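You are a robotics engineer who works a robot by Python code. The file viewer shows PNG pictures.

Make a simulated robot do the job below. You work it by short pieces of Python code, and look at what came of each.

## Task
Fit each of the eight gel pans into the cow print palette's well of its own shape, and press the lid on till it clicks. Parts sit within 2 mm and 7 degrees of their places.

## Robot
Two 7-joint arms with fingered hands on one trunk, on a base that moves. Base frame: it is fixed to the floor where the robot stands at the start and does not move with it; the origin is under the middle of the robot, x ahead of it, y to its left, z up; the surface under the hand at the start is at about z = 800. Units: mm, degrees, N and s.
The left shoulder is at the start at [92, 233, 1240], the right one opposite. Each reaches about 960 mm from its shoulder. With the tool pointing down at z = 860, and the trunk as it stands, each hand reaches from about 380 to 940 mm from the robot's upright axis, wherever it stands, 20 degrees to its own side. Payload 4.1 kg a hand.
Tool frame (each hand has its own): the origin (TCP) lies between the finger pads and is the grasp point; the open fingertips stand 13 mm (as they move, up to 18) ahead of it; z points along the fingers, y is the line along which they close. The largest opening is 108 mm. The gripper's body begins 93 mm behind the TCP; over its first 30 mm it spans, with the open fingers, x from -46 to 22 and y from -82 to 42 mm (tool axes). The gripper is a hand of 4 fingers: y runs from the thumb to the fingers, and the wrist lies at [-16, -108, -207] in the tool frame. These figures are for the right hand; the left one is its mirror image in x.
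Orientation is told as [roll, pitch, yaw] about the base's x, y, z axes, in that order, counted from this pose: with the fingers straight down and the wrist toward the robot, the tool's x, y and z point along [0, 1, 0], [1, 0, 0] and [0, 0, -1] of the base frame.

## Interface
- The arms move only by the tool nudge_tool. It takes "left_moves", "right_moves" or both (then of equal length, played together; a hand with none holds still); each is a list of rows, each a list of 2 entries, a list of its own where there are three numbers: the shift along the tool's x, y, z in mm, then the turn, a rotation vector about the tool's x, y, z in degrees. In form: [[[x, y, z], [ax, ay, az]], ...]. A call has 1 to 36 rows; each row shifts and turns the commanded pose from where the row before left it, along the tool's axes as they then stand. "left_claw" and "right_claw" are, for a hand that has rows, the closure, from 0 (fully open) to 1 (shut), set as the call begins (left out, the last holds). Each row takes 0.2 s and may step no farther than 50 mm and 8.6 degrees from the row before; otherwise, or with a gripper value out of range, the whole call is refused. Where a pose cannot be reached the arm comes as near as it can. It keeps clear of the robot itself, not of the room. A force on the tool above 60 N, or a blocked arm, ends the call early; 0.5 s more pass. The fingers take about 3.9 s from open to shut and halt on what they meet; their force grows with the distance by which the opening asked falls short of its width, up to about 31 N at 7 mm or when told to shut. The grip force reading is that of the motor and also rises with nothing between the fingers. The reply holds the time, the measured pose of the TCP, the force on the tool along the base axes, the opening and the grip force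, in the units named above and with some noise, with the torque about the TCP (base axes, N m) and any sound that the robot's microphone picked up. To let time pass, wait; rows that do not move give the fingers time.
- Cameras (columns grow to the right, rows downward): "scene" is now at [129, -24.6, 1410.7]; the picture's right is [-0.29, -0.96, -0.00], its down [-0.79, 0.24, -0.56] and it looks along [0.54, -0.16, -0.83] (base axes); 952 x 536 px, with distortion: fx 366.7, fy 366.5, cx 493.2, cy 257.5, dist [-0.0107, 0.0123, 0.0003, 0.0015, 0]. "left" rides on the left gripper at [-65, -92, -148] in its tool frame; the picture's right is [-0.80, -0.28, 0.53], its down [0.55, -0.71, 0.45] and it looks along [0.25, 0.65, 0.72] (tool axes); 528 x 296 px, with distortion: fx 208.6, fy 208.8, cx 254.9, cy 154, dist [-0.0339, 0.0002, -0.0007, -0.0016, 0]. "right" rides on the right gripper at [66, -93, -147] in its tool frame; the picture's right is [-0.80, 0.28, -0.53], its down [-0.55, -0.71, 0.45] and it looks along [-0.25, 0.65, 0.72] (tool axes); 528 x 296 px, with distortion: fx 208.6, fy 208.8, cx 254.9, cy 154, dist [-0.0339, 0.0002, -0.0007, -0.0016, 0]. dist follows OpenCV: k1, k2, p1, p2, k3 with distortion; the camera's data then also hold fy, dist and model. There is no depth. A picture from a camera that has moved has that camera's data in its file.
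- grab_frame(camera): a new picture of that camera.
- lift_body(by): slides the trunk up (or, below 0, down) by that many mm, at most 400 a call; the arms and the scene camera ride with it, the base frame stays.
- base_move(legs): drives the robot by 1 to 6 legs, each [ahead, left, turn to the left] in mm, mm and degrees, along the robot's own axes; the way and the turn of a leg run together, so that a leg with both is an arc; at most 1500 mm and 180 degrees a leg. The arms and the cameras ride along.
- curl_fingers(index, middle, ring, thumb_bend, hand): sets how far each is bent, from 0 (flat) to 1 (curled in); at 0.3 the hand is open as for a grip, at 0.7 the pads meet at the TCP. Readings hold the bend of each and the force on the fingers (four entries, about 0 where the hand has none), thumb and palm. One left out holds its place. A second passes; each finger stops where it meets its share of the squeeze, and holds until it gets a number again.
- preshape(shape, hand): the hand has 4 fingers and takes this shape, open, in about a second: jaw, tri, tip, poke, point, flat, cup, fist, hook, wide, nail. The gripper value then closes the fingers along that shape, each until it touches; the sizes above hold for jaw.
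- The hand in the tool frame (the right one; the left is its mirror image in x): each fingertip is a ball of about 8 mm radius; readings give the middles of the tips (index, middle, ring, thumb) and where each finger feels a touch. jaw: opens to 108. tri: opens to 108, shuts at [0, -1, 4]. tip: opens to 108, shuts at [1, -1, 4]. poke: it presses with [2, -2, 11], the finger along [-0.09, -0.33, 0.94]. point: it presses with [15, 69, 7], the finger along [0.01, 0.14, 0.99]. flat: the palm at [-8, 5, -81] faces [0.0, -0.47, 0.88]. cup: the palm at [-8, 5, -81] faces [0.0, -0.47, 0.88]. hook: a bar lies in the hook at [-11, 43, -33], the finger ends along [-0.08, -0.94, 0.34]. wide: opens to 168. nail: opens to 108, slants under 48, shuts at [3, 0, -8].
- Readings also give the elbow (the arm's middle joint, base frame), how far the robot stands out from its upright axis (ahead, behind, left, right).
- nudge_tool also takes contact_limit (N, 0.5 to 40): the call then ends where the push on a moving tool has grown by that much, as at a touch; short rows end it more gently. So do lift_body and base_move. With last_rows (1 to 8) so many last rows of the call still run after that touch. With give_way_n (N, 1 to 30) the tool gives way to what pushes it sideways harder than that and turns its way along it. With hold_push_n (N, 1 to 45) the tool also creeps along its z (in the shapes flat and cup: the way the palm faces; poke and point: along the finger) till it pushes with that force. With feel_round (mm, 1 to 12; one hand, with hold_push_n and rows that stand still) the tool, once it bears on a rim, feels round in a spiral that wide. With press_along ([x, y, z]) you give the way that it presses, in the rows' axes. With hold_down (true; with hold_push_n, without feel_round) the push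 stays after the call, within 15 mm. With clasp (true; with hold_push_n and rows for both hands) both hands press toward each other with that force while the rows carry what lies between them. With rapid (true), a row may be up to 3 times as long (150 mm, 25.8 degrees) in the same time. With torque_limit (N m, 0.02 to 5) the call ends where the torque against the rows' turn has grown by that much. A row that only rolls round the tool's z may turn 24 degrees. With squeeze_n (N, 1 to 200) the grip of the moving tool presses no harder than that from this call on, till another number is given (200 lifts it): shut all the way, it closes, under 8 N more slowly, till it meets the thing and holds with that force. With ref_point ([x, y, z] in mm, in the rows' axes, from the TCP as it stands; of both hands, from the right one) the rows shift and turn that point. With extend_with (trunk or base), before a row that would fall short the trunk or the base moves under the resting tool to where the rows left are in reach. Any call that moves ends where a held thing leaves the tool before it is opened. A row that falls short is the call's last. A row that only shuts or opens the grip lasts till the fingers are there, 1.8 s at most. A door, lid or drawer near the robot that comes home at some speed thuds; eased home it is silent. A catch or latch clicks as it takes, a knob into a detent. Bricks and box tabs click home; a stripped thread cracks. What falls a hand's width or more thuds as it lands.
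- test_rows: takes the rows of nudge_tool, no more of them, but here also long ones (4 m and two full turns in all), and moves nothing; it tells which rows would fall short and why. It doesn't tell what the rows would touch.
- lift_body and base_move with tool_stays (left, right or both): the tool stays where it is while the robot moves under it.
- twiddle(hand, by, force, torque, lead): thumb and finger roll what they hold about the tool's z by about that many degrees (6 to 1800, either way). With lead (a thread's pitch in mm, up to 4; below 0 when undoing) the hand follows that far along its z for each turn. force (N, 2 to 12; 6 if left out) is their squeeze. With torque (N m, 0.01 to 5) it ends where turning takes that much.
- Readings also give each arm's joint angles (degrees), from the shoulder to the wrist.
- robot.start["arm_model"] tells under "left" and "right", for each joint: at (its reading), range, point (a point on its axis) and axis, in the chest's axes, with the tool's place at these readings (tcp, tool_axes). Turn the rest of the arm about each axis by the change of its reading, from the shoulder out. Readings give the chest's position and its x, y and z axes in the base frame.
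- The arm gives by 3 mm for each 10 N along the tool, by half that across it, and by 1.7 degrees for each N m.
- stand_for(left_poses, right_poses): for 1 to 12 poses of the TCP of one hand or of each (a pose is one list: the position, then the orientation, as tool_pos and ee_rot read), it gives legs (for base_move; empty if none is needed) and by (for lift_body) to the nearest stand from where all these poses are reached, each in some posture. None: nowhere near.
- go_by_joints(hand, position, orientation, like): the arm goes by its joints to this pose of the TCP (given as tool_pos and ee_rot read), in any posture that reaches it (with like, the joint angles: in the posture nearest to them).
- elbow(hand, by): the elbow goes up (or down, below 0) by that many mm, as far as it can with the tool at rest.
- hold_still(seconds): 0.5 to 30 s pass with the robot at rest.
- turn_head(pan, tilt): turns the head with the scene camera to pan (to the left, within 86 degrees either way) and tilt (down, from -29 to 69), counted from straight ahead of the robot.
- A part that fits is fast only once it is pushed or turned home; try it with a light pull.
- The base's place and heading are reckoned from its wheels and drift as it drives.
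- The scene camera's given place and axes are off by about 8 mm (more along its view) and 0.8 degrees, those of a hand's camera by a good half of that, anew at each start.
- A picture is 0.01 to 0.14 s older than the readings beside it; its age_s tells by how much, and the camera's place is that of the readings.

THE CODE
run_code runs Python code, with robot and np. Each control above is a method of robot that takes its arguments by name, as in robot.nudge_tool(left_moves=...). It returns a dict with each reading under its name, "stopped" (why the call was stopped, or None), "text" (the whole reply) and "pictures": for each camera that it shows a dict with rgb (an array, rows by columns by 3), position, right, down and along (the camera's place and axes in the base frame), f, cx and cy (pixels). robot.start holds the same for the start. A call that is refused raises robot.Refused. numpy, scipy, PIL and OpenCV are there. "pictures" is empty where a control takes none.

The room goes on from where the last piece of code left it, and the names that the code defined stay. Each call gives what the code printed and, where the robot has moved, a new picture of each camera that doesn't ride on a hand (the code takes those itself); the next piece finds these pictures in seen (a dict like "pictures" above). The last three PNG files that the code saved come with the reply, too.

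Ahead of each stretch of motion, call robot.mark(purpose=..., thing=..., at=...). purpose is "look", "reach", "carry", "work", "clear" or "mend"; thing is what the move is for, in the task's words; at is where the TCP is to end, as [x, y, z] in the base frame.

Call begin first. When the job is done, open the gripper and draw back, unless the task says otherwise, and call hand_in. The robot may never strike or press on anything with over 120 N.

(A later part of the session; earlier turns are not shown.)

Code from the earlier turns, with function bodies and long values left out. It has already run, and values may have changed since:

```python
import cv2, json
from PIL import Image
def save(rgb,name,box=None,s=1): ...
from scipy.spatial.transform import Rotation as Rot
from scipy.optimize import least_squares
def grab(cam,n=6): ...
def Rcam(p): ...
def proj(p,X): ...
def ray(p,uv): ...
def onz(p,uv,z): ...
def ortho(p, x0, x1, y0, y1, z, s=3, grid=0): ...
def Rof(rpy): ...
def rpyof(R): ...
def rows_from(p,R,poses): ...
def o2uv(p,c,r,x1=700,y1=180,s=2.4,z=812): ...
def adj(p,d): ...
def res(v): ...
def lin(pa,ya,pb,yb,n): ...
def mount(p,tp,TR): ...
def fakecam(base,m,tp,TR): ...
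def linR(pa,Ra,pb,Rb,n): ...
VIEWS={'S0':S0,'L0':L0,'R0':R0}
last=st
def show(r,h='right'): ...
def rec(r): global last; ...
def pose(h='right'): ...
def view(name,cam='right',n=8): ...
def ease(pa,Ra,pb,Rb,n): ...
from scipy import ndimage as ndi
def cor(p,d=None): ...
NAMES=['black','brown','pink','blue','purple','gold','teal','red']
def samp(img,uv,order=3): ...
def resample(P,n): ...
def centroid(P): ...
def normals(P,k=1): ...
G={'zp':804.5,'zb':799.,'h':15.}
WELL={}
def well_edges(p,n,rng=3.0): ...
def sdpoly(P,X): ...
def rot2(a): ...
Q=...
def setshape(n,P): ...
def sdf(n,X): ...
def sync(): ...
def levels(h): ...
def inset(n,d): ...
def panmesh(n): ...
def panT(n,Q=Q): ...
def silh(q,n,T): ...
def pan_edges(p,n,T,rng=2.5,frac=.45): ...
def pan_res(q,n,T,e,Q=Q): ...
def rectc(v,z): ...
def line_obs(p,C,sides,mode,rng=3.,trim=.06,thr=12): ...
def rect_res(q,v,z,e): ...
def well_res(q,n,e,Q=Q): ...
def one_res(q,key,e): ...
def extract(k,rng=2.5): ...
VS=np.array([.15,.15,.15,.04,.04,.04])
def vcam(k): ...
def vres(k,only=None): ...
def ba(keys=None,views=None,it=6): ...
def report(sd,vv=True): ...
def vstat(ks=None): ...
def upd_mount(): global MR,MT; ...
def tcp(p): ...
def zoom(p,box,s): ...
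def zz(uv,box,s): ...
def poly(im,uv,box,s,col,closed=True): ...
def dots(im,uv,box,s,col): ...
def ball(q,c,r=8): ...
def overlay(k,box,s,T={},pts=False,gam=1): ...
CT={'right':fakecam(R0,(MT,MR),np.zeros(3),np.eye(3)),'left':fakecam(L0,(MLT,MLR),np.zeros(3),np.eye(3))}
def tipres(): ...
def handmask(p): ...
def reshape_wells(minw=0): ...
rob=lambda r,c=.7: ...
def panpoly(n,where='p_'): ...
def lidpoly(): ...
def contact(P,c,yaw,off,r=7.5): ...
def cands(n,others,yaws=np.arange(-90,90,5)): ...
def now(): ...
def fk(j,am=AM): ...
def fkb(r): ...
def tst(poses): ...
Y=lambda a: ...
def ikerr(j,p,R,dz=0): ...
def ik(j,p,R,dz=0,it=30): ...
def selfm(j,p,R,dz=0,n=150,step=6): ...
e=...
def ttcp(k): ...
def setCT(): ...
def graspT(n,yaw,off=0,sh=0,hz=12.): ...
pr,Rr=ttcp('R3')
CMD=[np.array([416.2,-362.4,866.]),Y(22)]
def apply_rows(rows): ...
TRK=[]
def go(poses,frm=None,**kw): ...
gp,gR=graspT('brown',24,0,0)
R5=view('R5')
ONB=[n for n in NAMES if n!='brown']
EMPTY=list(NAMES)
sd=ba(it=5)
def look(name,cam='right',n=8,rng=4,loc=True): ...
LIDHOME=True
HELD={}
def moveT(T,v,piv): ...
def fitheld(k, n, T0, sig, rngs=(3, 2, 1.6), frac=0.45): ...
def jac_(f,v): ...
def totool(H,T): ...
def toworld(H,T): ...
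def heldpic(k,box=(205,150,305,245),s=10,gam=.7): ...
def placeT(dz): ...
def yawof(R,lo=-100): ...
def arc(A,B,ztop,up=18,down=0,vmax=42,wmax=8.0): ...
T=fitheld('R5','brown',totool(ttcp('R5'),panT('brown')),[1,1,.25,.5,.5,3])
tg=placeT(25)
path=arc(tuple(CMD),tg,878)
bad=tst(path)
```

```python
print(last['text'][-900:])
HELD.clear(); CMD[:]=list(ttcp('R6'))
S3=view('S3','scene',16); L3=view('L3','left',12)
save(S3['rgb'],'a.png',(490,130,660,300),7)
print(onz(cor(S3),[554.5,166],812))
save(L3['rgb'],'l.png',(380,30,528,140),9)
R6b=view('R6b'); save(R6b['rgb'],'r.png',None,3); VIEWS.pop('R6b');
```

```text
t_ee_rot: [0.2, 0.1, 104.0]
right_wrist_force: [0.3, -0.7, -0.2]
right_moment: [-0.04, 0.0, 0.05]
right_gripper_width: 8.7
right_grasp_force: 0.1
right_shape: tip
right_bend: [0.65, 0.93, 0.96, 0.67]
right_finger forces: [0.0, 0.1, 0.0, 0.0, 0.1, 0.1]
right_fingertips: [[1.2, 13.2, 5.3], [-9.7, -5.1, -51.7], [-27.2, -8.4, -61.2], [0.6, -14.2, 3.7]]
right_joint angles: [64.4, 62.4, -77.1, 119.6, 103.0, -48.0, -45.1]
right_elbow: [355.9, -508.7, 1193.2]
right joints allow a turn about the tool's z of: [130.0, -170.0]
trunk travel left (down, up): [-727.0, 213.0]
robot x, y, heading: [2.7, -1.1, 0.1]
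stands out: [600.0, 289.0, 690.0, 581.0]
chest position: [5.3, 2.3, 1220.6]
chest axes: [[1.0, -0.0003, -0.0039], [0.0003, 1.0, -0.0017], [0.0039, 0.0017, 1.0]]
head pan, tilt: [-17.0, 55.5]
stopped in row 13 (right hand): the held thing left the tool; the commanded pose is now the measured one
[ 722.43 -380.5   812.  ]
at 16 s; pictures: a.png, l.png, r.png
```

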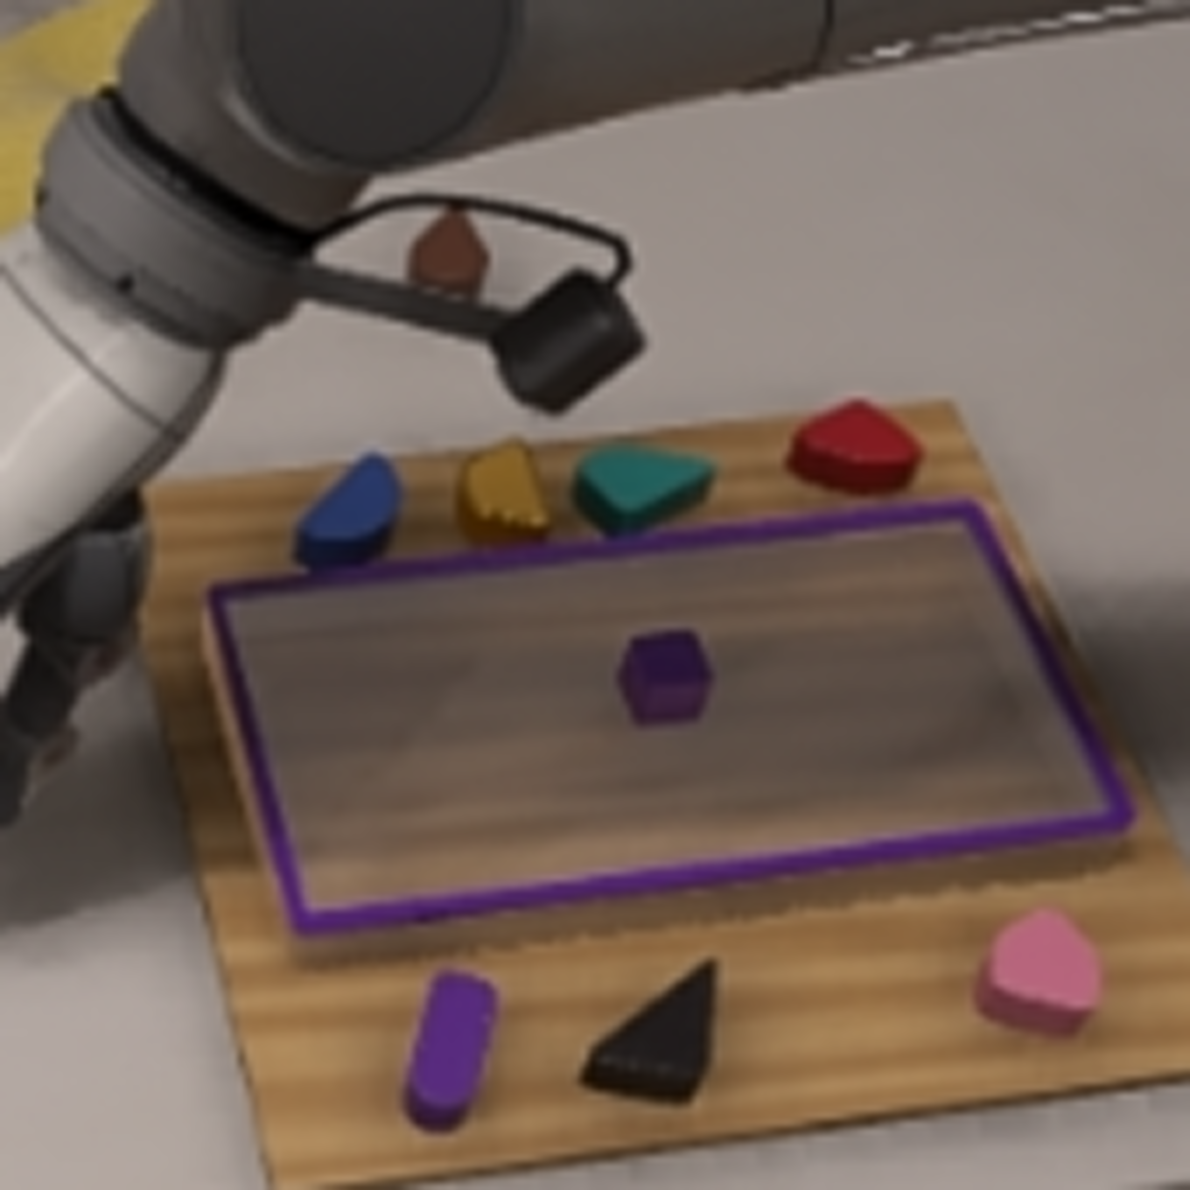

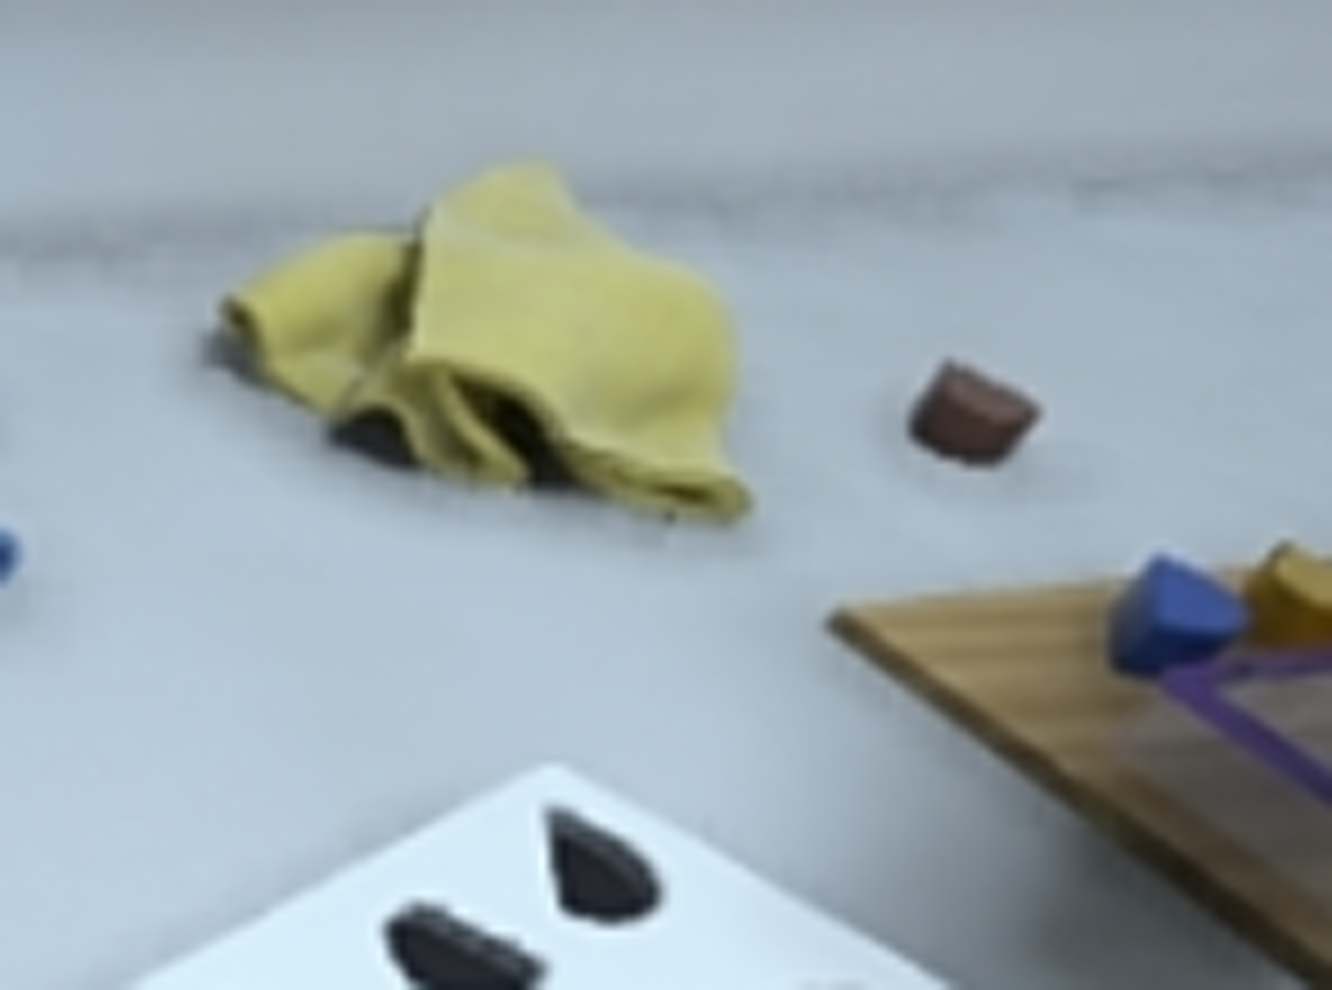

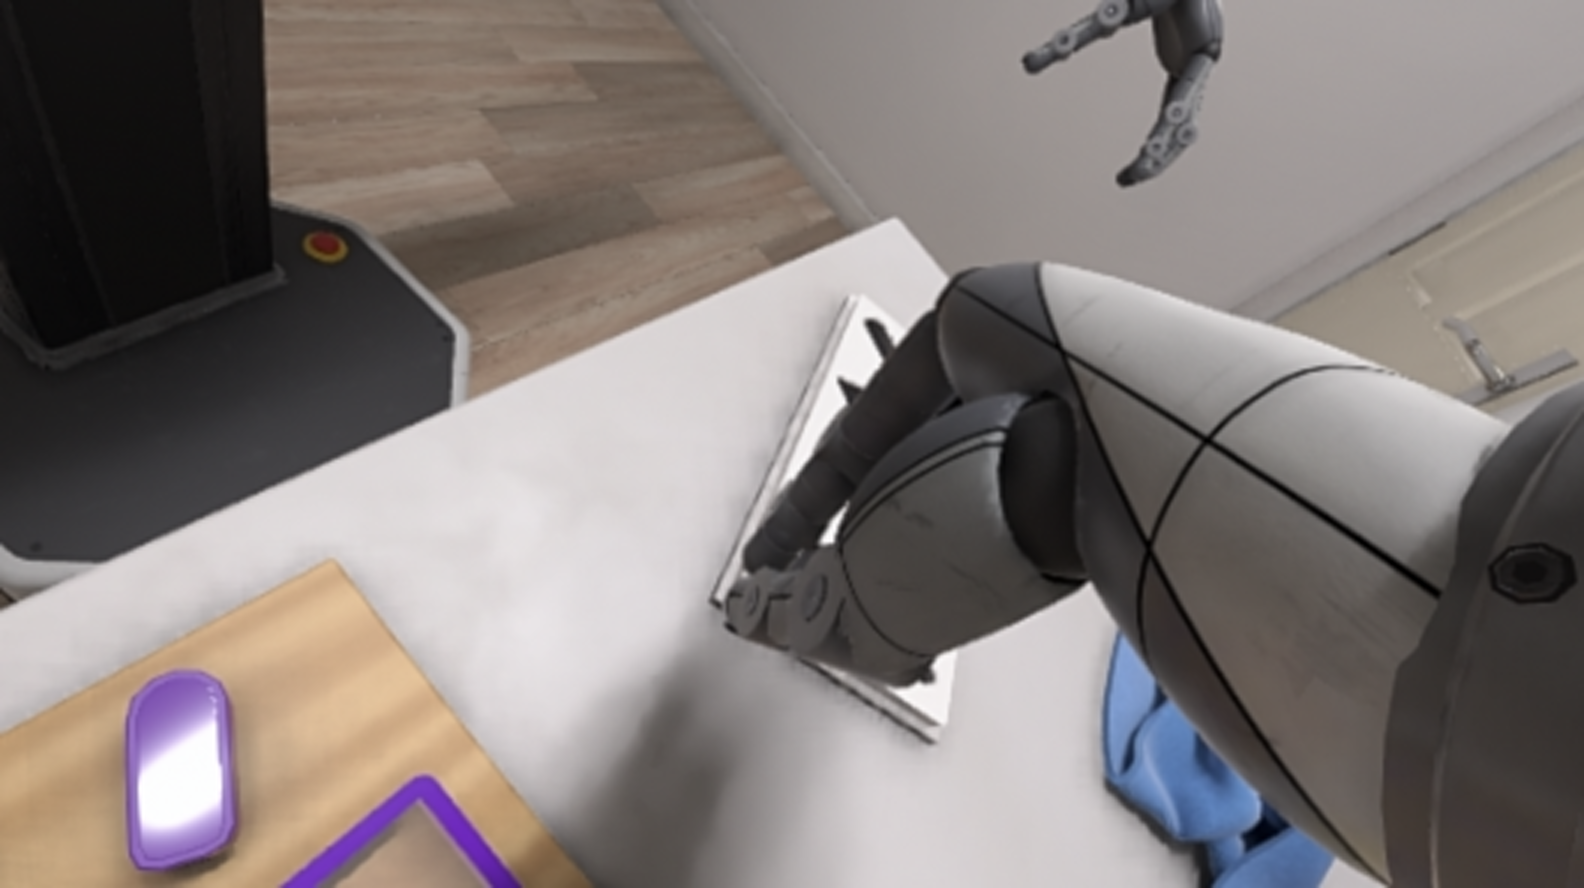

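```python
for k in('S3','L3'): p=VIEWS[k]; handmask(p); p['pans']=list(ONB)
S3['occ'][120:255,445:516]=1
for k in('S3','L3','R6'): extract(k,2.5)
sd=ba(it=5); reshape_wells()
for k in VIEWS: extract(k,2.2)
sd=ba(it=4); report(sd,False); vstat(['S3','L3','R6'])
def fitfree(n,ks,v0,sig=(20,20,1,30),rngs=(4,3,2),flip=False):
    v=np.array(v0,float); v0=v.copy()
    def T(v):
        R=Rot.from_euler('z',v[3],degrees=True).as_matrix()
        return (v[:3]+[0,0,G['h']],R@np.diag([1,-1,-1.])) if flip else (v[:3],R)
    for g in rngs:
        E=[]
        for k in ks:
            e=pan_edges(dict(vcam(k),_R=None) and raw(k),n,T(v),g)
            if e is not None: E.append((vcam(k),e,pan_res(vcam(k),n,T(v),e)[1]))
        fn=lambda v:np.r_[np.concatenate([rob(pan_res(q,n,T(v),e)[0]/s/.5) for q,e,s in E]),(v-v0)/sig]
        f=least_squares(fn,v,jac=lambda v:jac_(fn,v)); v=f.x
    return v,T(v),f.cost,len(f.fun)
def raw(k):
    # a picture record whose corrected camera is the fitted one
    p=VIEWS[k]; q=vcam(k); d=Q[p['cam']]; M=Rcam(q)@Rot.from_rotvec(np.radians(d[3:])).as_matrix().T; o=dict(p); o.pop('_R',None)
    o['position']=q['position']-M@d[:3]; o['right'],o['down'],o['along']=M.T; return o
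S3['occ'][171:180,535:575]=1; S3['occ'][155:161,535:575]=1
vb,Tb,c,m=fitfree('brown',['S3','L3'],[720,-380,803.5,90]); print(vb,c,m)
for n in ONB: v=Q['p_'+n]; print(n,fitfree(n,['S3'],[v[0],v[1],G['zb'],v[2]],(5,5,.05,10),(2,2))[0][[0,1,3]]-fitfree(n,['S1'],[v[0],v[1],G['zb'],v[2]],(5,5,.05,10),(2,2))[0][[0,1,3]])
def localortho(k,n,T,z,s=10,half=26):
    q=vcam(k); g=(np.arange(2*half*s)+.5)/s-half; Yg,Xg=np.meshgrid(-g,-g); X=np.stack([Xg,Yg,np.full_like(Xg,z)],-1)@T[1].T+T[0]
    uv=proj(q,X).astype(np.float32); return cv2.remap(q['rgb'],uv[...,0],uv[...,1],cv2.INTER_CUBIC)
def wellT(n,z=None): w=Q['w_'+n]; return np.array([w[0],w[1],G['zp'] if z is None else z]),Rot.from_euler('z',w[2],degrees=True).as_matrix()
Image.fromarray(np.vstack([np.hstack([localortho(k,'brown',panT('brown'),G['h']) for k in('R1','R2','R4')]),np.hstack([localortho(k,'brown',wellT('brown'),0) for k in('L0','L1','S1')])])).save('a.png')
Image.fromarray(np.hstack([overlay('S3',(535,150,575,185),16,T={'brown':Tb}),overlay('L3',(468,58,508,93),16,T={'brown':Tb})])).save('b.png')
```

```text
scene [0.69 7.97 9.15 0.64 1.42 0.47] ± [0.81 0.61 0.85 0.05 0.06 0.05]
left [ 0.52 -3.9  -3.44 -0.18  0.37  0.08] ± [0.54 0.48 0.85 0.06 0.07 0.05]
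right [-2.41  3.37  0.6  -0.36  0.21  0.19] ± [0.32 0.3  0.63 0.05 0.05 0.05]
zp [812.57] ± [0.6]
zb [807.56] ± [0.61]
h [16.43] ± [0.11]
cl [0.68] ± [0.05]
sc [1.01] ± [0.]
eb_scene [0.2] ± [0.02]
eb_left [0.21] ± [0.02]
eb_right [0.29] ± [0.03]
w_black [554.81 110.15  -0.41] ± [0.55 0.44 0.26]
w_brown [569.14  52.07   0.26] ± [0.53 0.41 0.4 ]
w_pink [580.58  -6.85   0.  ] ± [0.51 0.38 0.57]
w_blue [592.39 -62.01  -0.25] ± [0.51 0.36 0.35]
w_purple [499.99  96.56  -0.48] ± [0.53 0.43 0.26]
w_gold [511.21  40.59  -0.34] ± [0.51 0.4  0.32]
w_teal [523.18 -19.22  -0.3 ] ± [0.49 0.37 0.27]
w_red [533.39 -73.28   0.33] ± [0.48 0.35 0.31]
p_black [ 414.43 -307.15   55.24] ± [0.44 0.31 0.18]
p_brown [ 415.41 -362.1  -148.44] ± [0.45 0.34 0.4 ]
p_pink [ 402.29 -415.08 -146.39] ± [0.47 0.37 0.65]
p_blue [ 617.26 -297.44   -3.01] ± [0.53 0.36 0.49]
p_purple [ 429.14 -251.38  173.93] ± [0.43 0.3  0.19]
p_gold [ 610.15 -347.2   136.6 ] ± [0.55 0.38 0.86]
p_teal [ 601.29 -389.56 -138.17] ± [0.56 0.42 0.85]
p_red [ 596.03 -463.77  173.59] ± [0.58 0.46 1.13]
lid [ 512.38 -350.17   -8.98  120.23  236.64  829.37] ± [0.47 0.34 0.06 0.16 0.28 0.6 ]
board [ 510.66 -353.     -9.14  254.86  279.6 ] ± [0.48 0.34 0.07 0.33 0.35]
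S3 [0.02 0.03 0.04 0.01 0.01 0.01] {'w_black': (59, 0.07), 'w_brown': (51, 0.07), 'w_pink': (47, 0.07), 'w_blue': (48, 0.06), 'w_purple': (58, 0.09), 'w_gold': (54, 0.08), 'w_teal': (54, 0.08), 'w_red': (51, 0.08), 'p_black': (65, 0.18), 'p_pink': (57, 0.16), 'p_blue': (37, 1.24), 'p_purple': (59, 0.22), 'p_gold': (36, 0.52), 'p_teal': (41, 0.23), 'p_red': (52, 0.17), 'lid': (130, 0.04), 'board': (81, 0.09)}
L3 [-0.18 -1.22  0.97  0.06 -0.07  0.05] {'w_black': (56, 0.11), 'w_brown': (49, 0.08), 'w_pink': (45, 0.11), 'w_blue': (38, 0.09), 'w_purple': (63, 0.09), 'w_gold': (61, 0.11), 'w_teal': (52, 0.13), 'w_red': (48, 0.13), 'p_blue': (31, 0.59), 'p_gold': (15, 0.71), 'board': (33, 0.11)}
R6 [-0.32  0.78  0.86 -0.03 -0.01  0.02] {'w_purple': (12, 0.1), 'p_purple': (158, 0.17), 'lid': (13, 0.59), 'board': (60, 0.26)}
[ 722.55 -379.52  799.86   90.23] 10.49944166165923 64
black [0.04 0.09 0.48]
pink [ 0.1   0.09 -0.  ]
blue [-0.54 -2.68 -9.33]
purple [-0.01 -0.03  0.05]
gold [-0.03  0.1  -2.06]
teal [ 1.83 -0.3  -6.7 ]
red [-0.22  0.09 -1.33]
at 16 s; pictures: a.png, b.png
```

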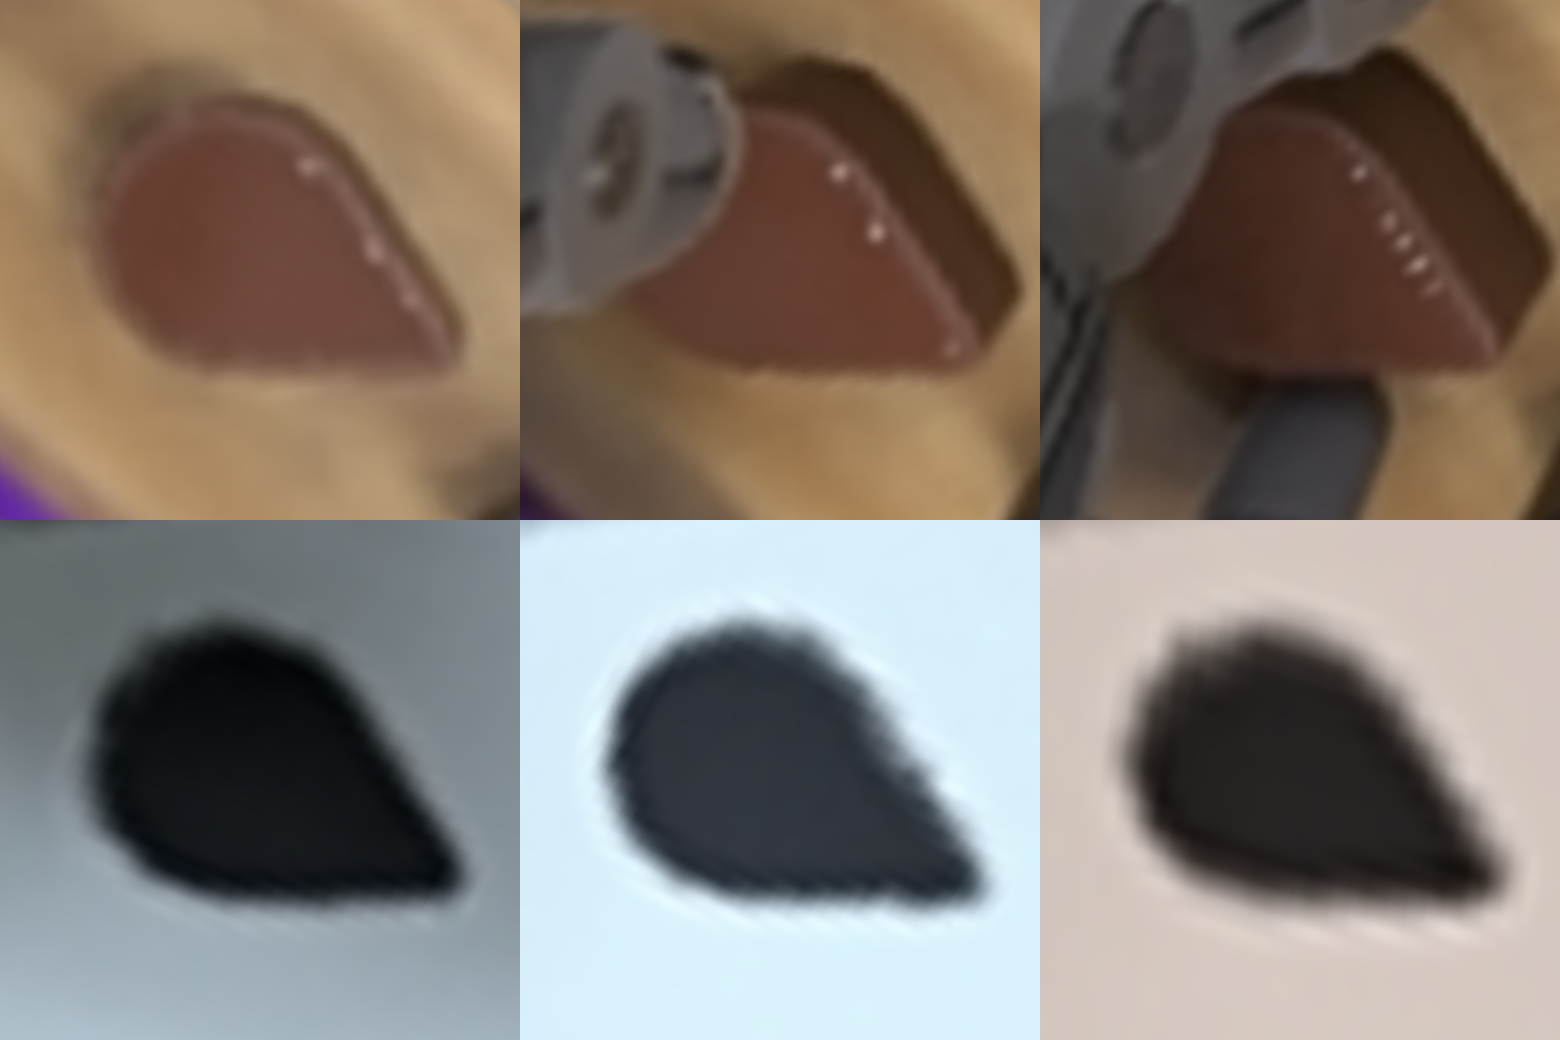

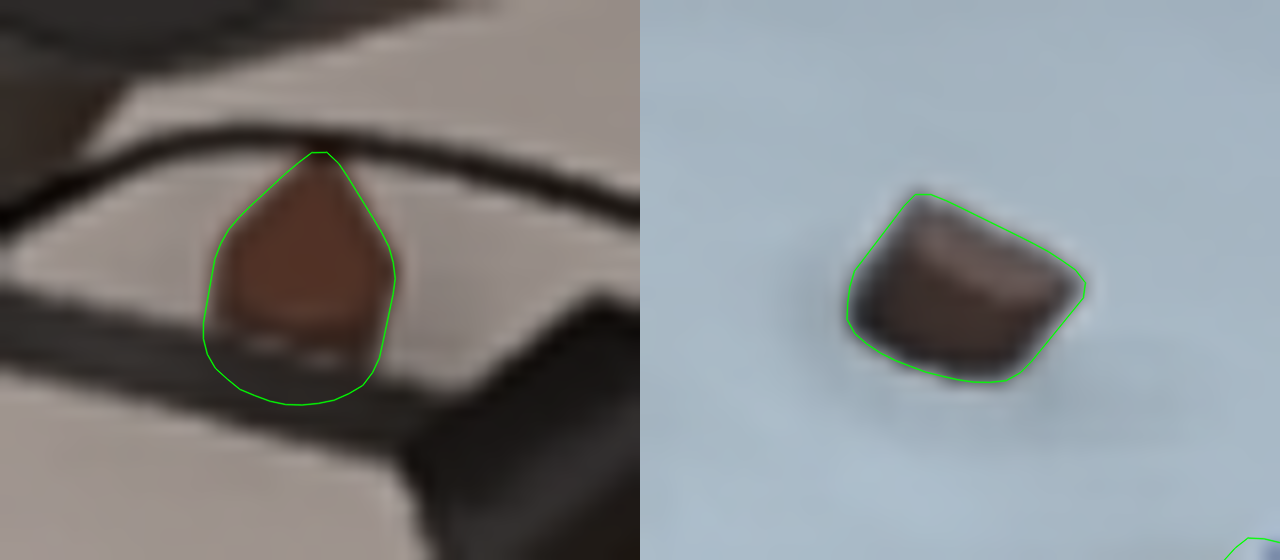

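```python
OLD=[k for k in VIEWS if k not in('S3','L3','R6')]
for k in OLD: VIEWS[k]['pans']=[n for n in VIEWS[k]['pans'] if n not in('blue','gold','teal')]
Q['p_blue']+=[-.5,-2.7,-9]; Q['p_teal']+=[1.8,-.3,-6.7]
for _ in range(2):
    for k in VIEWS: extract(k,2.2)
    sd=ba(it=4)
print({k:Q[k] for k in('p_blue','p_gold','p_teal','zb','zp')})
LOOSE={'brown':np.array([vb[0],vb[1],vb[3]])}
def ppose(n): return LOOSE.get(n,Q['p_'+n])
LP_={}
def lpoly(n):
    P=resample(inset(n,Q['cl'][0]),240)*Q['sc'][0]; return ndi.gaussian_filter1d(P,2,axis=0,mode='wrap')
for n in NAMES: LP_[n]=lpoly(n)
def panpoly(n,where='p_'):
    v=ppose(n) if where=='p_' else Q['w_'+n]; return LP_[n]@rot2(v[2]).T+v[:2]
FX=np.array([9.,-10.,-1.]); FR=np.array([6.,6.,7.]); FS=np.array([1,1,-1])
def tri(P,c,yaw,off):
    # returns ball centres (a: tool x, b: tool y), contact points, normal angles
    y=rot2(yaw)[:,0]; x=rot2(yaw)[:,1]; A=(P-c)@x-off; B=(P-c)@y; cen=[];con=[];ang=[]
    for fx,r,s in zip(FX,FR,FS):
        a=A-fx; m=np.abs(a)<r*.98
        if not m.any(): return None
        hgt=s*B[m]+np.sqrt(r*r-a[m]**2); i=hgt.argmax(); cen.append([fx,s*hgt[i]]); con.append([A[m][i],B[m][i]])
    cen=np.array(cen);con=np.array(con); nr=con-cen; nr/=np.linalg.norm(nr,axis=1,keepdims=True)
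    return cen,con,nr
def need_mu(con,nr):
    # equal shares along y; lateral forces free under the balance of force and moment
    fy=np.array([-.5,-.5,1.]); A=np.array([[1,1,1.],-con[:,1]]); b=np.array([0,-(con[:,0]*fy).sum()])
    f0=np.linalg.lstsq(A,b,rcond=None)[0]; nv=np.linalg.svd(A)[2][-1]; ts=np.linspace(-1.2,1.2,97); FXs=f0+ts[:,None]*nv
    fn=FXs*nr[:,0]+fy*nr[:,1]; ft=FXs*nr[:,1]-fy*nr[:,0]; ang=np.degrees(np.abs(np.arctan2(ft,fn))).max(1); return ang.min()
def trieval(n,yaw,off,others,wells):
    P=panpoly(n); c=centroid(P)[0]; t=tri(P,c,yaw,off)
    if t is None: return None
    cen,con,nr=t; worst=0
    for dy,do in((4,1.5),(-4,1.5),(4,-1.5),(-4,-1.5)):
        u=tri(P,c,yaw+dy,off+do); worst=max(worst,90 if u is None else need_mu(u[1],u[2]))
    ang=np.degrees(np.arcsin(nr[:,0])); top=cen[:2,1].max()
    op=np.array([[FX[0],top],[FX[1],top],cen[2]]); W=c+op[:,::-1]@rot2(yaw).T; dl=Q['w_'+n][2]-ppose(n)[2]; Ww=(W-ppose(n)[:2])@rot2(dl).T+Q['w_'+n][:2]
    pg=[(sdpoly(panpoly(o)[::4],W).min()-8,o) for o in others if o!=n]+[(99,'')]; wg=[(sdpoly(WELL[o][::3],Ww).min()-8,o) for o in wells if o!=n]+[(99,'')]
    return dict(yaw=yaw,off=off,mu=need_mu(con,nr),worst=worst,ang=ang,dy=cen[0,1]-cen[1,1],w=top-cen[2,1]-13,lid=sdpoly(lidpoly(),W).min()-8,pan=min(pg),well=min(wg),cen=cen,c=c)
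def pr_(e): print(f"  yaw {e['yaw']:4.0f} off {e['off']:4.1f} mu {e['mu']:4.1f} worst {e['worst']:4.1f} ang {e['ang'].round()} dy {e['dy']:4.1f} w {e['w']:4.1f} lid {e['lid']:4.1f} pan {e['pan'][0]:4.1f} {e['pan'][1]} well {e['well'][0]:4.1f} {e['well'][1]}")
score=lambda e:e['worst']+.5*e['mu']+.25*np.abs(e['ang']).max()+.7*abs(e['dy'])
CAND={}
for n in NAMES:
    L=[]
    for yaw in range(-90,270,5):
        es=[e for off in range(-7,8) if (e:=trieval(n,yaw,off,[],[]))]
        if es: e=min(es,key=score); L.append(trieval(n,yaw,e['off'],NAMES,NAMES))
    CAND[n]=L; print(n,'turn',round(Q['w_'+n][2]-ppose(n)[2],1))
    for e in sorted(sorted(L,key=score)[:10],key=lambda e:e['yaw']): pr_(e)
```

```text
w   50 off  4.0 mu  3.7 worst 11.6 ang [-24.  18.   3.] dy -1.1 w 25.1 lid 130.9 pan 80.6 gold well 11.5 black
  yaw   55 off  4.0 mu  3.2 worst 10.3 ang [-26.  20.   2.] dy -0.6 w 24.7 lid 132.7 pan 82.4 gold well 12.9 black
  yaw   70 off  3.0 mu  0.6 worst  7.5 ang [-28.  27.   1.] dy  1.0 w 24.4 lid 135.5 pan 83.6 gold well 17.6 gold
  yaw   75 off  3.0 mu  1.8 worst  9.7 ang [-28.  29.  -1.] dy  1.1 w 24.4 lid 133.9 pan 82.0 gold well 17.1 gold
  yaw   80 off  3.0 mu  4.6 worst  8.2 ang [-29.  33.  -3.] dy  1.0 w 24.4 lid 132.3 pan 80.3 gold well 16.8 gold
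  yaw  220 off -1.0 mu  2.3 worst  9.5 ang [-32.  26.   3.] dy -2.4 w 25.3 lid 120.8 pan 68.6 gold well 11.3 black
  yaw  225 off -2.0 mu  1.7 worst  7.3 ang [-28.  28.   2.] dy -1.3 w 24.7 lid 121.9 pan 69.9 gold well 10.9 black
  yaw  230 off -3.0 mu  4.7 worst 10.2 ang [-25.  31.   2.] dy -0.3 w 24.2 lid 123.2 pan 71.3 gold well 10.9 black
  yaw  240 off -3.0 mu  2.6 worst 11.3 ang [-26.  28.  -1.] dy -0.1 w 24.5 lid 125.4 pan 73.9 gold well 10.6 black
  yaw  245 off -3.0 mu  3.9 worst 11.1 ang [-20.  25.   2.] dy  0.2 w 24.6 lid 126.6 pan 75.2 gold well 10.8 black
pink turn 146.4
  yaw   50 off  3.0 mu  5.8 worst 10.2 ang [-19.  24.   6.] dy  0.2 w 27.7 lid  9.6 pan 61.4 black well  8.4 teal
  yaw   55 off  3.0 mu  3.1 worst  9.0 ang [-20.  23.  -1.] dy  0.5 w 27.9 lid 10.4 pan 61.2 black well  7.5 teal
  yaw   60 off  3.0 mu  1.1 worst 12.1 ang [-24.  23.  -1.] dy  0.8 w 28.2 lid 11.5 pan 61.2 black well  7.0 teal
  yaw  100 off  0.0 mu  0.8 worst  8.2 ang [-42.  42.   0.] dy -0.2 w 27.0 lid 20.2 pan 61.0 black well  5.7 blue
  yaw  220 off  0.0 mu  1.7 worst  9.2 ang [-25.  22.   3.] dy -3.1 w 29.4 lid 14.7 pan 64.8 black well  8.8 teal
  yaw  225 off -1.0 mu  3.7 worst  8.4 ang [-22.  23.   5.] dy -2.1 w 28.9 lid 16.2 pan 63.8 black well  9.7 teal
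  yaw  230 off -1.0 mu  4.7 worst  9.1 ang [-22.  17.   5.] dy -1.8 w 28.6 lid 17.8 pan 62.8 black well 10.7 teal
  yaw  235 off -1.0 mu  4.4 worst 10.1 ang [-26.  16.  -2.] dy -1.4 w 28.3 lid 19.4 pan 61.9 black well 11.8 teal
  yaw  240 off -2.0 mu  4.8 worst  8.6 ang [-24.  18.  -4.] dy -0.2 w 28.0 lid 21.0 pan 61.0 black well 13.0 teal
  yaw  245 off -3.0 mu  6.9 worst  9.9 ang [-18.  21.  -5.] dy  1.0 w 28.5 lid 22.7 pan 60.2 black well 14.4 teal
blue turn 12.6
  yaw  -60 off  3.0 mu  9.6 worst 13.4 ang [-31.  33.   8.] dy  3.3 w 40.0 lid  7.1 pan  0.5 gold well 10.6 pink
  yaw   25 off  2.0 mu  8.5 worst 15.0 ang [-8. -7. -1.] dy -2.9 w 23.1 lid 10.0 pan 16.9 gold well 20.3 pink
  yaw   30 off  2.0 mu  4.4 worst  9.4 ang [-6. -3. -3.] dy -1.3 w 22.2 lid 11.1 pan 15.3 gold well 19.3 pink
  yaw   35 off  1.0 mu  2.6 worst  7.9 ang [-0.  3.  3.] dy  0.4 w 21.8 lid 12.3 pan 13.7 gold well 18.5 pink
  yaw   40 off  1.0 mu  6.7 worst 14.1 ang [4. 4. 1.] dy  2.0 w 22.6 lid 13.6 pan 12.2 gold well 17.2 pink
  yaw  130 off -2.0 mu  3.7 worst 14.9 ang [-35.  28.  -2.] dy -3.8 w 40.7 lid  0.6 pan 13.3 gold well  7.6 pink
  yaw  205 off  1.0 mu  7.0 worst 17.9 ang [-18.  18.   7.] dy -1.6 w 20.9 lid  5.4 pan  9.5 gold well 16.7 red
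  yaw  210 off  0.0 mu  4.2 worst 11.5 ang [-17.  23.   4.] dy -0.3 w 20.0 lid  6.1 pan  8.5 gold well 17.5 red
  yaw  215 off  1.0 mu  2.8 worst 10.0 ang [-20.  16.  -1.] dy -0.2 w 20.0 lid  6.5 pan  7.6 gold well 18.1 red
  yaw  220 off  2.0 mu  9.7 worst 15.2 ang [-23.  17.  -7.] dy -0.2 w 20.0 lid  6.9 pan  6.9 gold well 18.8 red
purple turn -174.4
  yaw   50 off -7.0 mu  3.8 worst 10.6 ang [-7. 12.  5.] dy -1.1 w 18.6 lid 10.1 pan 12.6 black well 19.7 gold
  yaw   55 off -2.0 mu  1.5 worst  7.8 ang [-2. -2. -0.] dy -0.2 w 18.7 lid 11.2 pan 11.5 black well 19.2 gold
  yaw   60 off  5.0 mu  5.2 worst 13.1 ang [-8.  6. -3.] dy  1.1 w 18.8 lid 11.9 pan 11.6 black well 18.2 gold
  yaw  140 off  2.0 mu  5.3 worst 14.5 ang [-46.  37.   4.] dy -0.3 w 38.9 lid  2.8 pan 31.3 black well  9.1 gold
  yaw  145 off  1.0 mu  3.9 worst 12.6 ang [-48.  41.   1.] dy -0.7 w 39.0 lid  1.8 pan 32.0 black well  9.7 gold
  yaw  150 off  0.0 mu  2.9 worst 12.3 ang [-44.  40.  -2.] dy -1.1 w 39.3 lid  0.8 pan 30.1 black well  9.4 black
  yaw  225 off -6.0 mu  7.7 worst 15.1 ang [-10.  14.   8.] dy -1.8 w 19.0 lid 18.8 pan  9.0 black well 16.5 black
  yaw  230 off -5.0 mu  3.6 worst 11.6 ang [-6.  8.  2.] dy -1.0 w 18.7 lid 19.7 pan 10.5 black well 17.5 black
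  yaw  235 off  4.0 mu  1.4 worst  7.9 ang [-0.  0.  1.] dy -0.3 w 18.5 lid 20.7 pan 12.0 black well 18.5 black
  yaw  240 off  7.0 mu  8.5 worst 12.6 ang [-11.   7.  -6.] dy  1.0 w 18.7 lid 22.2 pan 12.4 black well 18.8 black
gold turn -131.2
  yaw   65 off  0.0 mu  6.1 worst 13.7 ang [-21.  32.   6.] dy  0.3 w 23.1 lid 23.2 pan  3.0 teal well 17.6 purple
  yaw   70 off  1.0 mu  1.3 worst 10.8 ang [-26.  26.   2.] dy -0.4 w 23.3 lid 21.9 pan  2.5 teal well 18.6 purple
  yaw   75 off  1.0 mu  7.6 worst 11.1 ang [-25.  26.  -5.] dy -0.3 w 23.3 lid 20.2 pan  2.1 teal well 19.7 purple
  yaw   80 off  1.0 mu 10.5 worst 14.3 ang [-29.  22.  -8.] dy -0.2 w 23.4 lid 18.5 pan  1.6 teal well 18.9 brown
  yaw  145 off  3.0 mu  5.8 worst 18.3 ang [-1. 10.  3.] dy  2.7 w 37.1 lid  3.2 pan 11.2 blue well 13.2 brown
  yaw  205 off -2.0 mu  2.7 worst  9.3 ang [-47.  47.   5.] dy -6.3 w 31.8 lid  2.3 pan  2.6 teal well  7.6 purple
  yaw  245 off -2.0 mu  9.1 worst 15.2 ang [-6. -4.  7.] dy -2.4 w 26.2 lid 12.5 pan -1.3 teal well 11.7 purple
  yaw  250 off  3.0 mu  1.1 worst  9.8 ang [-4.  1.  1.] dy -0.9 w 25.2 lid 14.1 pan  0.2 teal well 12.7 purple
  yaw  255 off -1.0 mu  2.4 worst 10.8 ang [1. 1. 1.] dy  0.9 w 25.0 lid 15.4 pan  0.7 teal well 12.7 purple
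  yaw  260 off -3.0 mu  6.8 worst 17.4 ang [6. 4. 6.] dy  2.5 w 25.7 lid 16.8 pan  0.9 teal well 12.6 purple
teal turn 150.3
  yaw  -30 off  6.0 mu  7.0 worst 14.7 ang [-21.  14.   6.] dy -1.0 w 25.5 lid  6.3 pan 20.3 gold well 10.6 red
  yaw  -25 off  7.0 mu  3.6 worst 12.2 ang [-28.  21.   1.] dy -1.1 w 25.4 lid  6.2 pan 18.9 gold well 11.8 red
  yaw  -20 off  7.0 mu  4.4 worst 15.0 ang [-25.  19.   4.] dy -0.6 w 25.0 lid  6.5 pan 17.3 gold well 13.2 red
  yaw  -15 off  7.0 mu  7.6 worst 13.5 ang [-27.  22.   6.] dy -0.3 w 24.6 lid  7.0 pan 15.7 gold well 14.8 red
  yaw   -5 off  7.0 mu  7.0 worst 13.0 ang [-28.  25.   6.] dy  0.2 w 24.1 lid  8.7 pan 12.6 gold well 17.7 gold
  yaw    0 off  6.0 mu  2.2 worst  9.6 ang [-26.  28.   0.] dy  1.2 w 24.5 lid  9.6 pan 10.9 gold well 18.0 gold
  yaw    5 off  6.0 mu  4.4 worst 12.0 ang [-30.  28.  -3.] dy  1.1 w 24.6 lid 10.4 pan  9.2 gold well 18.9 gold
  yaw  135 off -3.0 mu  0.7 worst 10.0 ang [-45.  46.   1.] dy  0.9 w 23.0 lid  7.2 pan  6.8 gold well 13.5 red
  yaw  140 off -2.0 mu  2.9 worst 10.5 ang [-39.  39.   0.] dy -2.4 w 23.8 lid  6.6 pan  7.7 gold well 13.7 red
  yaw  145 off -3.0 mu  4.7 worst 11.0 ang [-35.  40.   2.] dy -1.6 w 23.5 lid  7.0 pan  9.1 gold well 13.4 red
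red turn -173.1
  yaw  -25 off  0.0 mu  2.5 worst  7.0 ang [-40.  43.   3.] dy -0.5 w 24.2 lid 11.4 pan 38.3 teal well 14.0 teal
  yaw  110 off -4.0 mu  2.5 worst  9.4 ang [-24.  25.   0.] dy -2.9 w 29.2 lid 11.9 pan 18.5 teal well 10.7 teal
  yaw  120 off -5.0 mu  2.4 worst 12.2 ang [-21.  16.   0.] dy -1.6 w 28.4 lid 10.6 pan 19.9 teal well 12.4 teal
  yaw  125 off -3.0 mu  7.9 worst  8.6 ang [-24.   9.  -2.] dy -2.2 w 28.5 lid 10.1 pan 20.5 teal well 13.6 teal
  yaw  160 off  3.0 mu  4.3 worst 13.9 ang [-9. 14.  5.] dy  0.2 w 27.2 lid 11.4 pan 29.0 teal well 18.1 blue
  yaw  165 off  4.0 mu  3.9 worst 13.2 ang [-12.  19.   4.] dy  0.8 w 27.6 lid 11.3 pan 30.6 teal well 17.6 blue
  yaw  170 off  4.0 mu  4.3 worst  8.9 ang [-15.  21.   2.] dy  1.5 w 28.0 lid 11.2 pan 32.4 teal well 17.1 blue
  yaw  175 off  5.0 mu  4.3 worst  7.9 ang [-12.  17.   1.] dy  1.7 w 28.1 lid 10.3 pan 34.4 teal well 17.0 blue
  yaw  180 off  6.0 mu  6.4 worst 10.4 ang [-13.  21.  -1.] dy  1.8 w 28.4 lid  8.9 pan 36.6 teal well 16.9 blue
  yaw  185 off  6.0 mu  3.0 worst  9.4 ang [-17.  22.  -1.] dy  2.3 w 28.8 lid  7.6 pan 38.9 teal well 17.0 blue
at 16 s; pictures: none, as the robot has not moved
```

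```python
robot.mark(purpose='mend',thing='brown gel pan',at=[720,-378,817])
r=rec(robot.preshape(shape='tri',hand='right')); show(r)
look('R7'); CMD[:]=list(ttcp('R7'))
path=arc(tuple(CMD),(np.array([684,-337,866.]),Y(70)),876,up=0,vmax=32); print(len(path)); bad=tst(path+[([720,-378,815],Y(70))]); print(bad)
if not bad:
    r=go(path,frm=tuple(CMD),right_claw=.67)
    look('R8'); Image.fromarray(overlay('R8',(0,0,528,296),3,T={'brown':Tb})).save('r.png'); save(VIEWS['R8']['rgb'],'a.png',(210,215,300,296),12)
```

```text
t 17.0 stop None | pos [502.5, -139.8, 876.0] rot [0.2, 0.1, 103.9] F [0.1, 0.2, -0.2] M [0.02, 0.0, -0.04] w 103.8 g 0.2
   ff [0.1, 0.0, 0.0, 0.0, 0.0, 0.0] tips [[7.2, 56.2, 4.3], [-9.9, 57.4, 3.7], [-27.2, -8.2, -60.5], [-6.7, -59.3, 2.9]] j [64.4, 62.4, -77.1, 119.6, 102.9, -48.1, -45.0] el [353.3, -507.4, 1195.8] chest [3.1, 1.4, 1221.0]
R7 tcp [ 504.01 -137.4   876.25] [  0.15   0.19 103.92] vs cmd [0.35 0.82 0.25] [0.06 0.07 0.01] v [-0.05  0.77  0.76 -0.09 -0.    0.02] sd [0.24 0.2  0.11]
12
None
t 19.8 stop None | pos [683.3, -337.8, 865.9] rot [0.4, -0.3, 70.3] F [0.2, 0.0, 0.4] M [-0.02, 0.0, 0.05] w 35.2 g 0.2
   ff [0.0, 0.0, 0.1, 0.1, 0.0, 0.1] tips [[8.8, 26.9, 3.7], [-8.7, 26.9, 3.8], [-27.2, -8.2, -60.5], [-1.5, -26.1, 2.5]] j [61.2, 64.2, -69.7, 80.7, 117.5, -51.6, -55.6] el [341.5, -521.0, 1183.1] chest [4.8, -0.0, 1217.6]
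    right joints allow a turn about the tool's z of : [20.0, -130.0]
   at [ 683.82 -338.19  866.4 ] [ 0.47 -0.24 70.17] miss [-0.18 -1.19  0.4 ] vs cmd [-0.18 -1.19  0.4 ] [ 0.47 -0.24  0.17]
R8 tcp [ 684.61 -338.71  866.19] [ 0.4  -0.24 70.21] vs cmd [ 0.61 -1.71  0.19] [ 0.4  -0.24  0.21] v [ 0.42  0.75  0.23  0.    0.03 -0.07] sd [0.17 0.15 0.19]
at 20 s; pictures: scene, r.png, a.png
```

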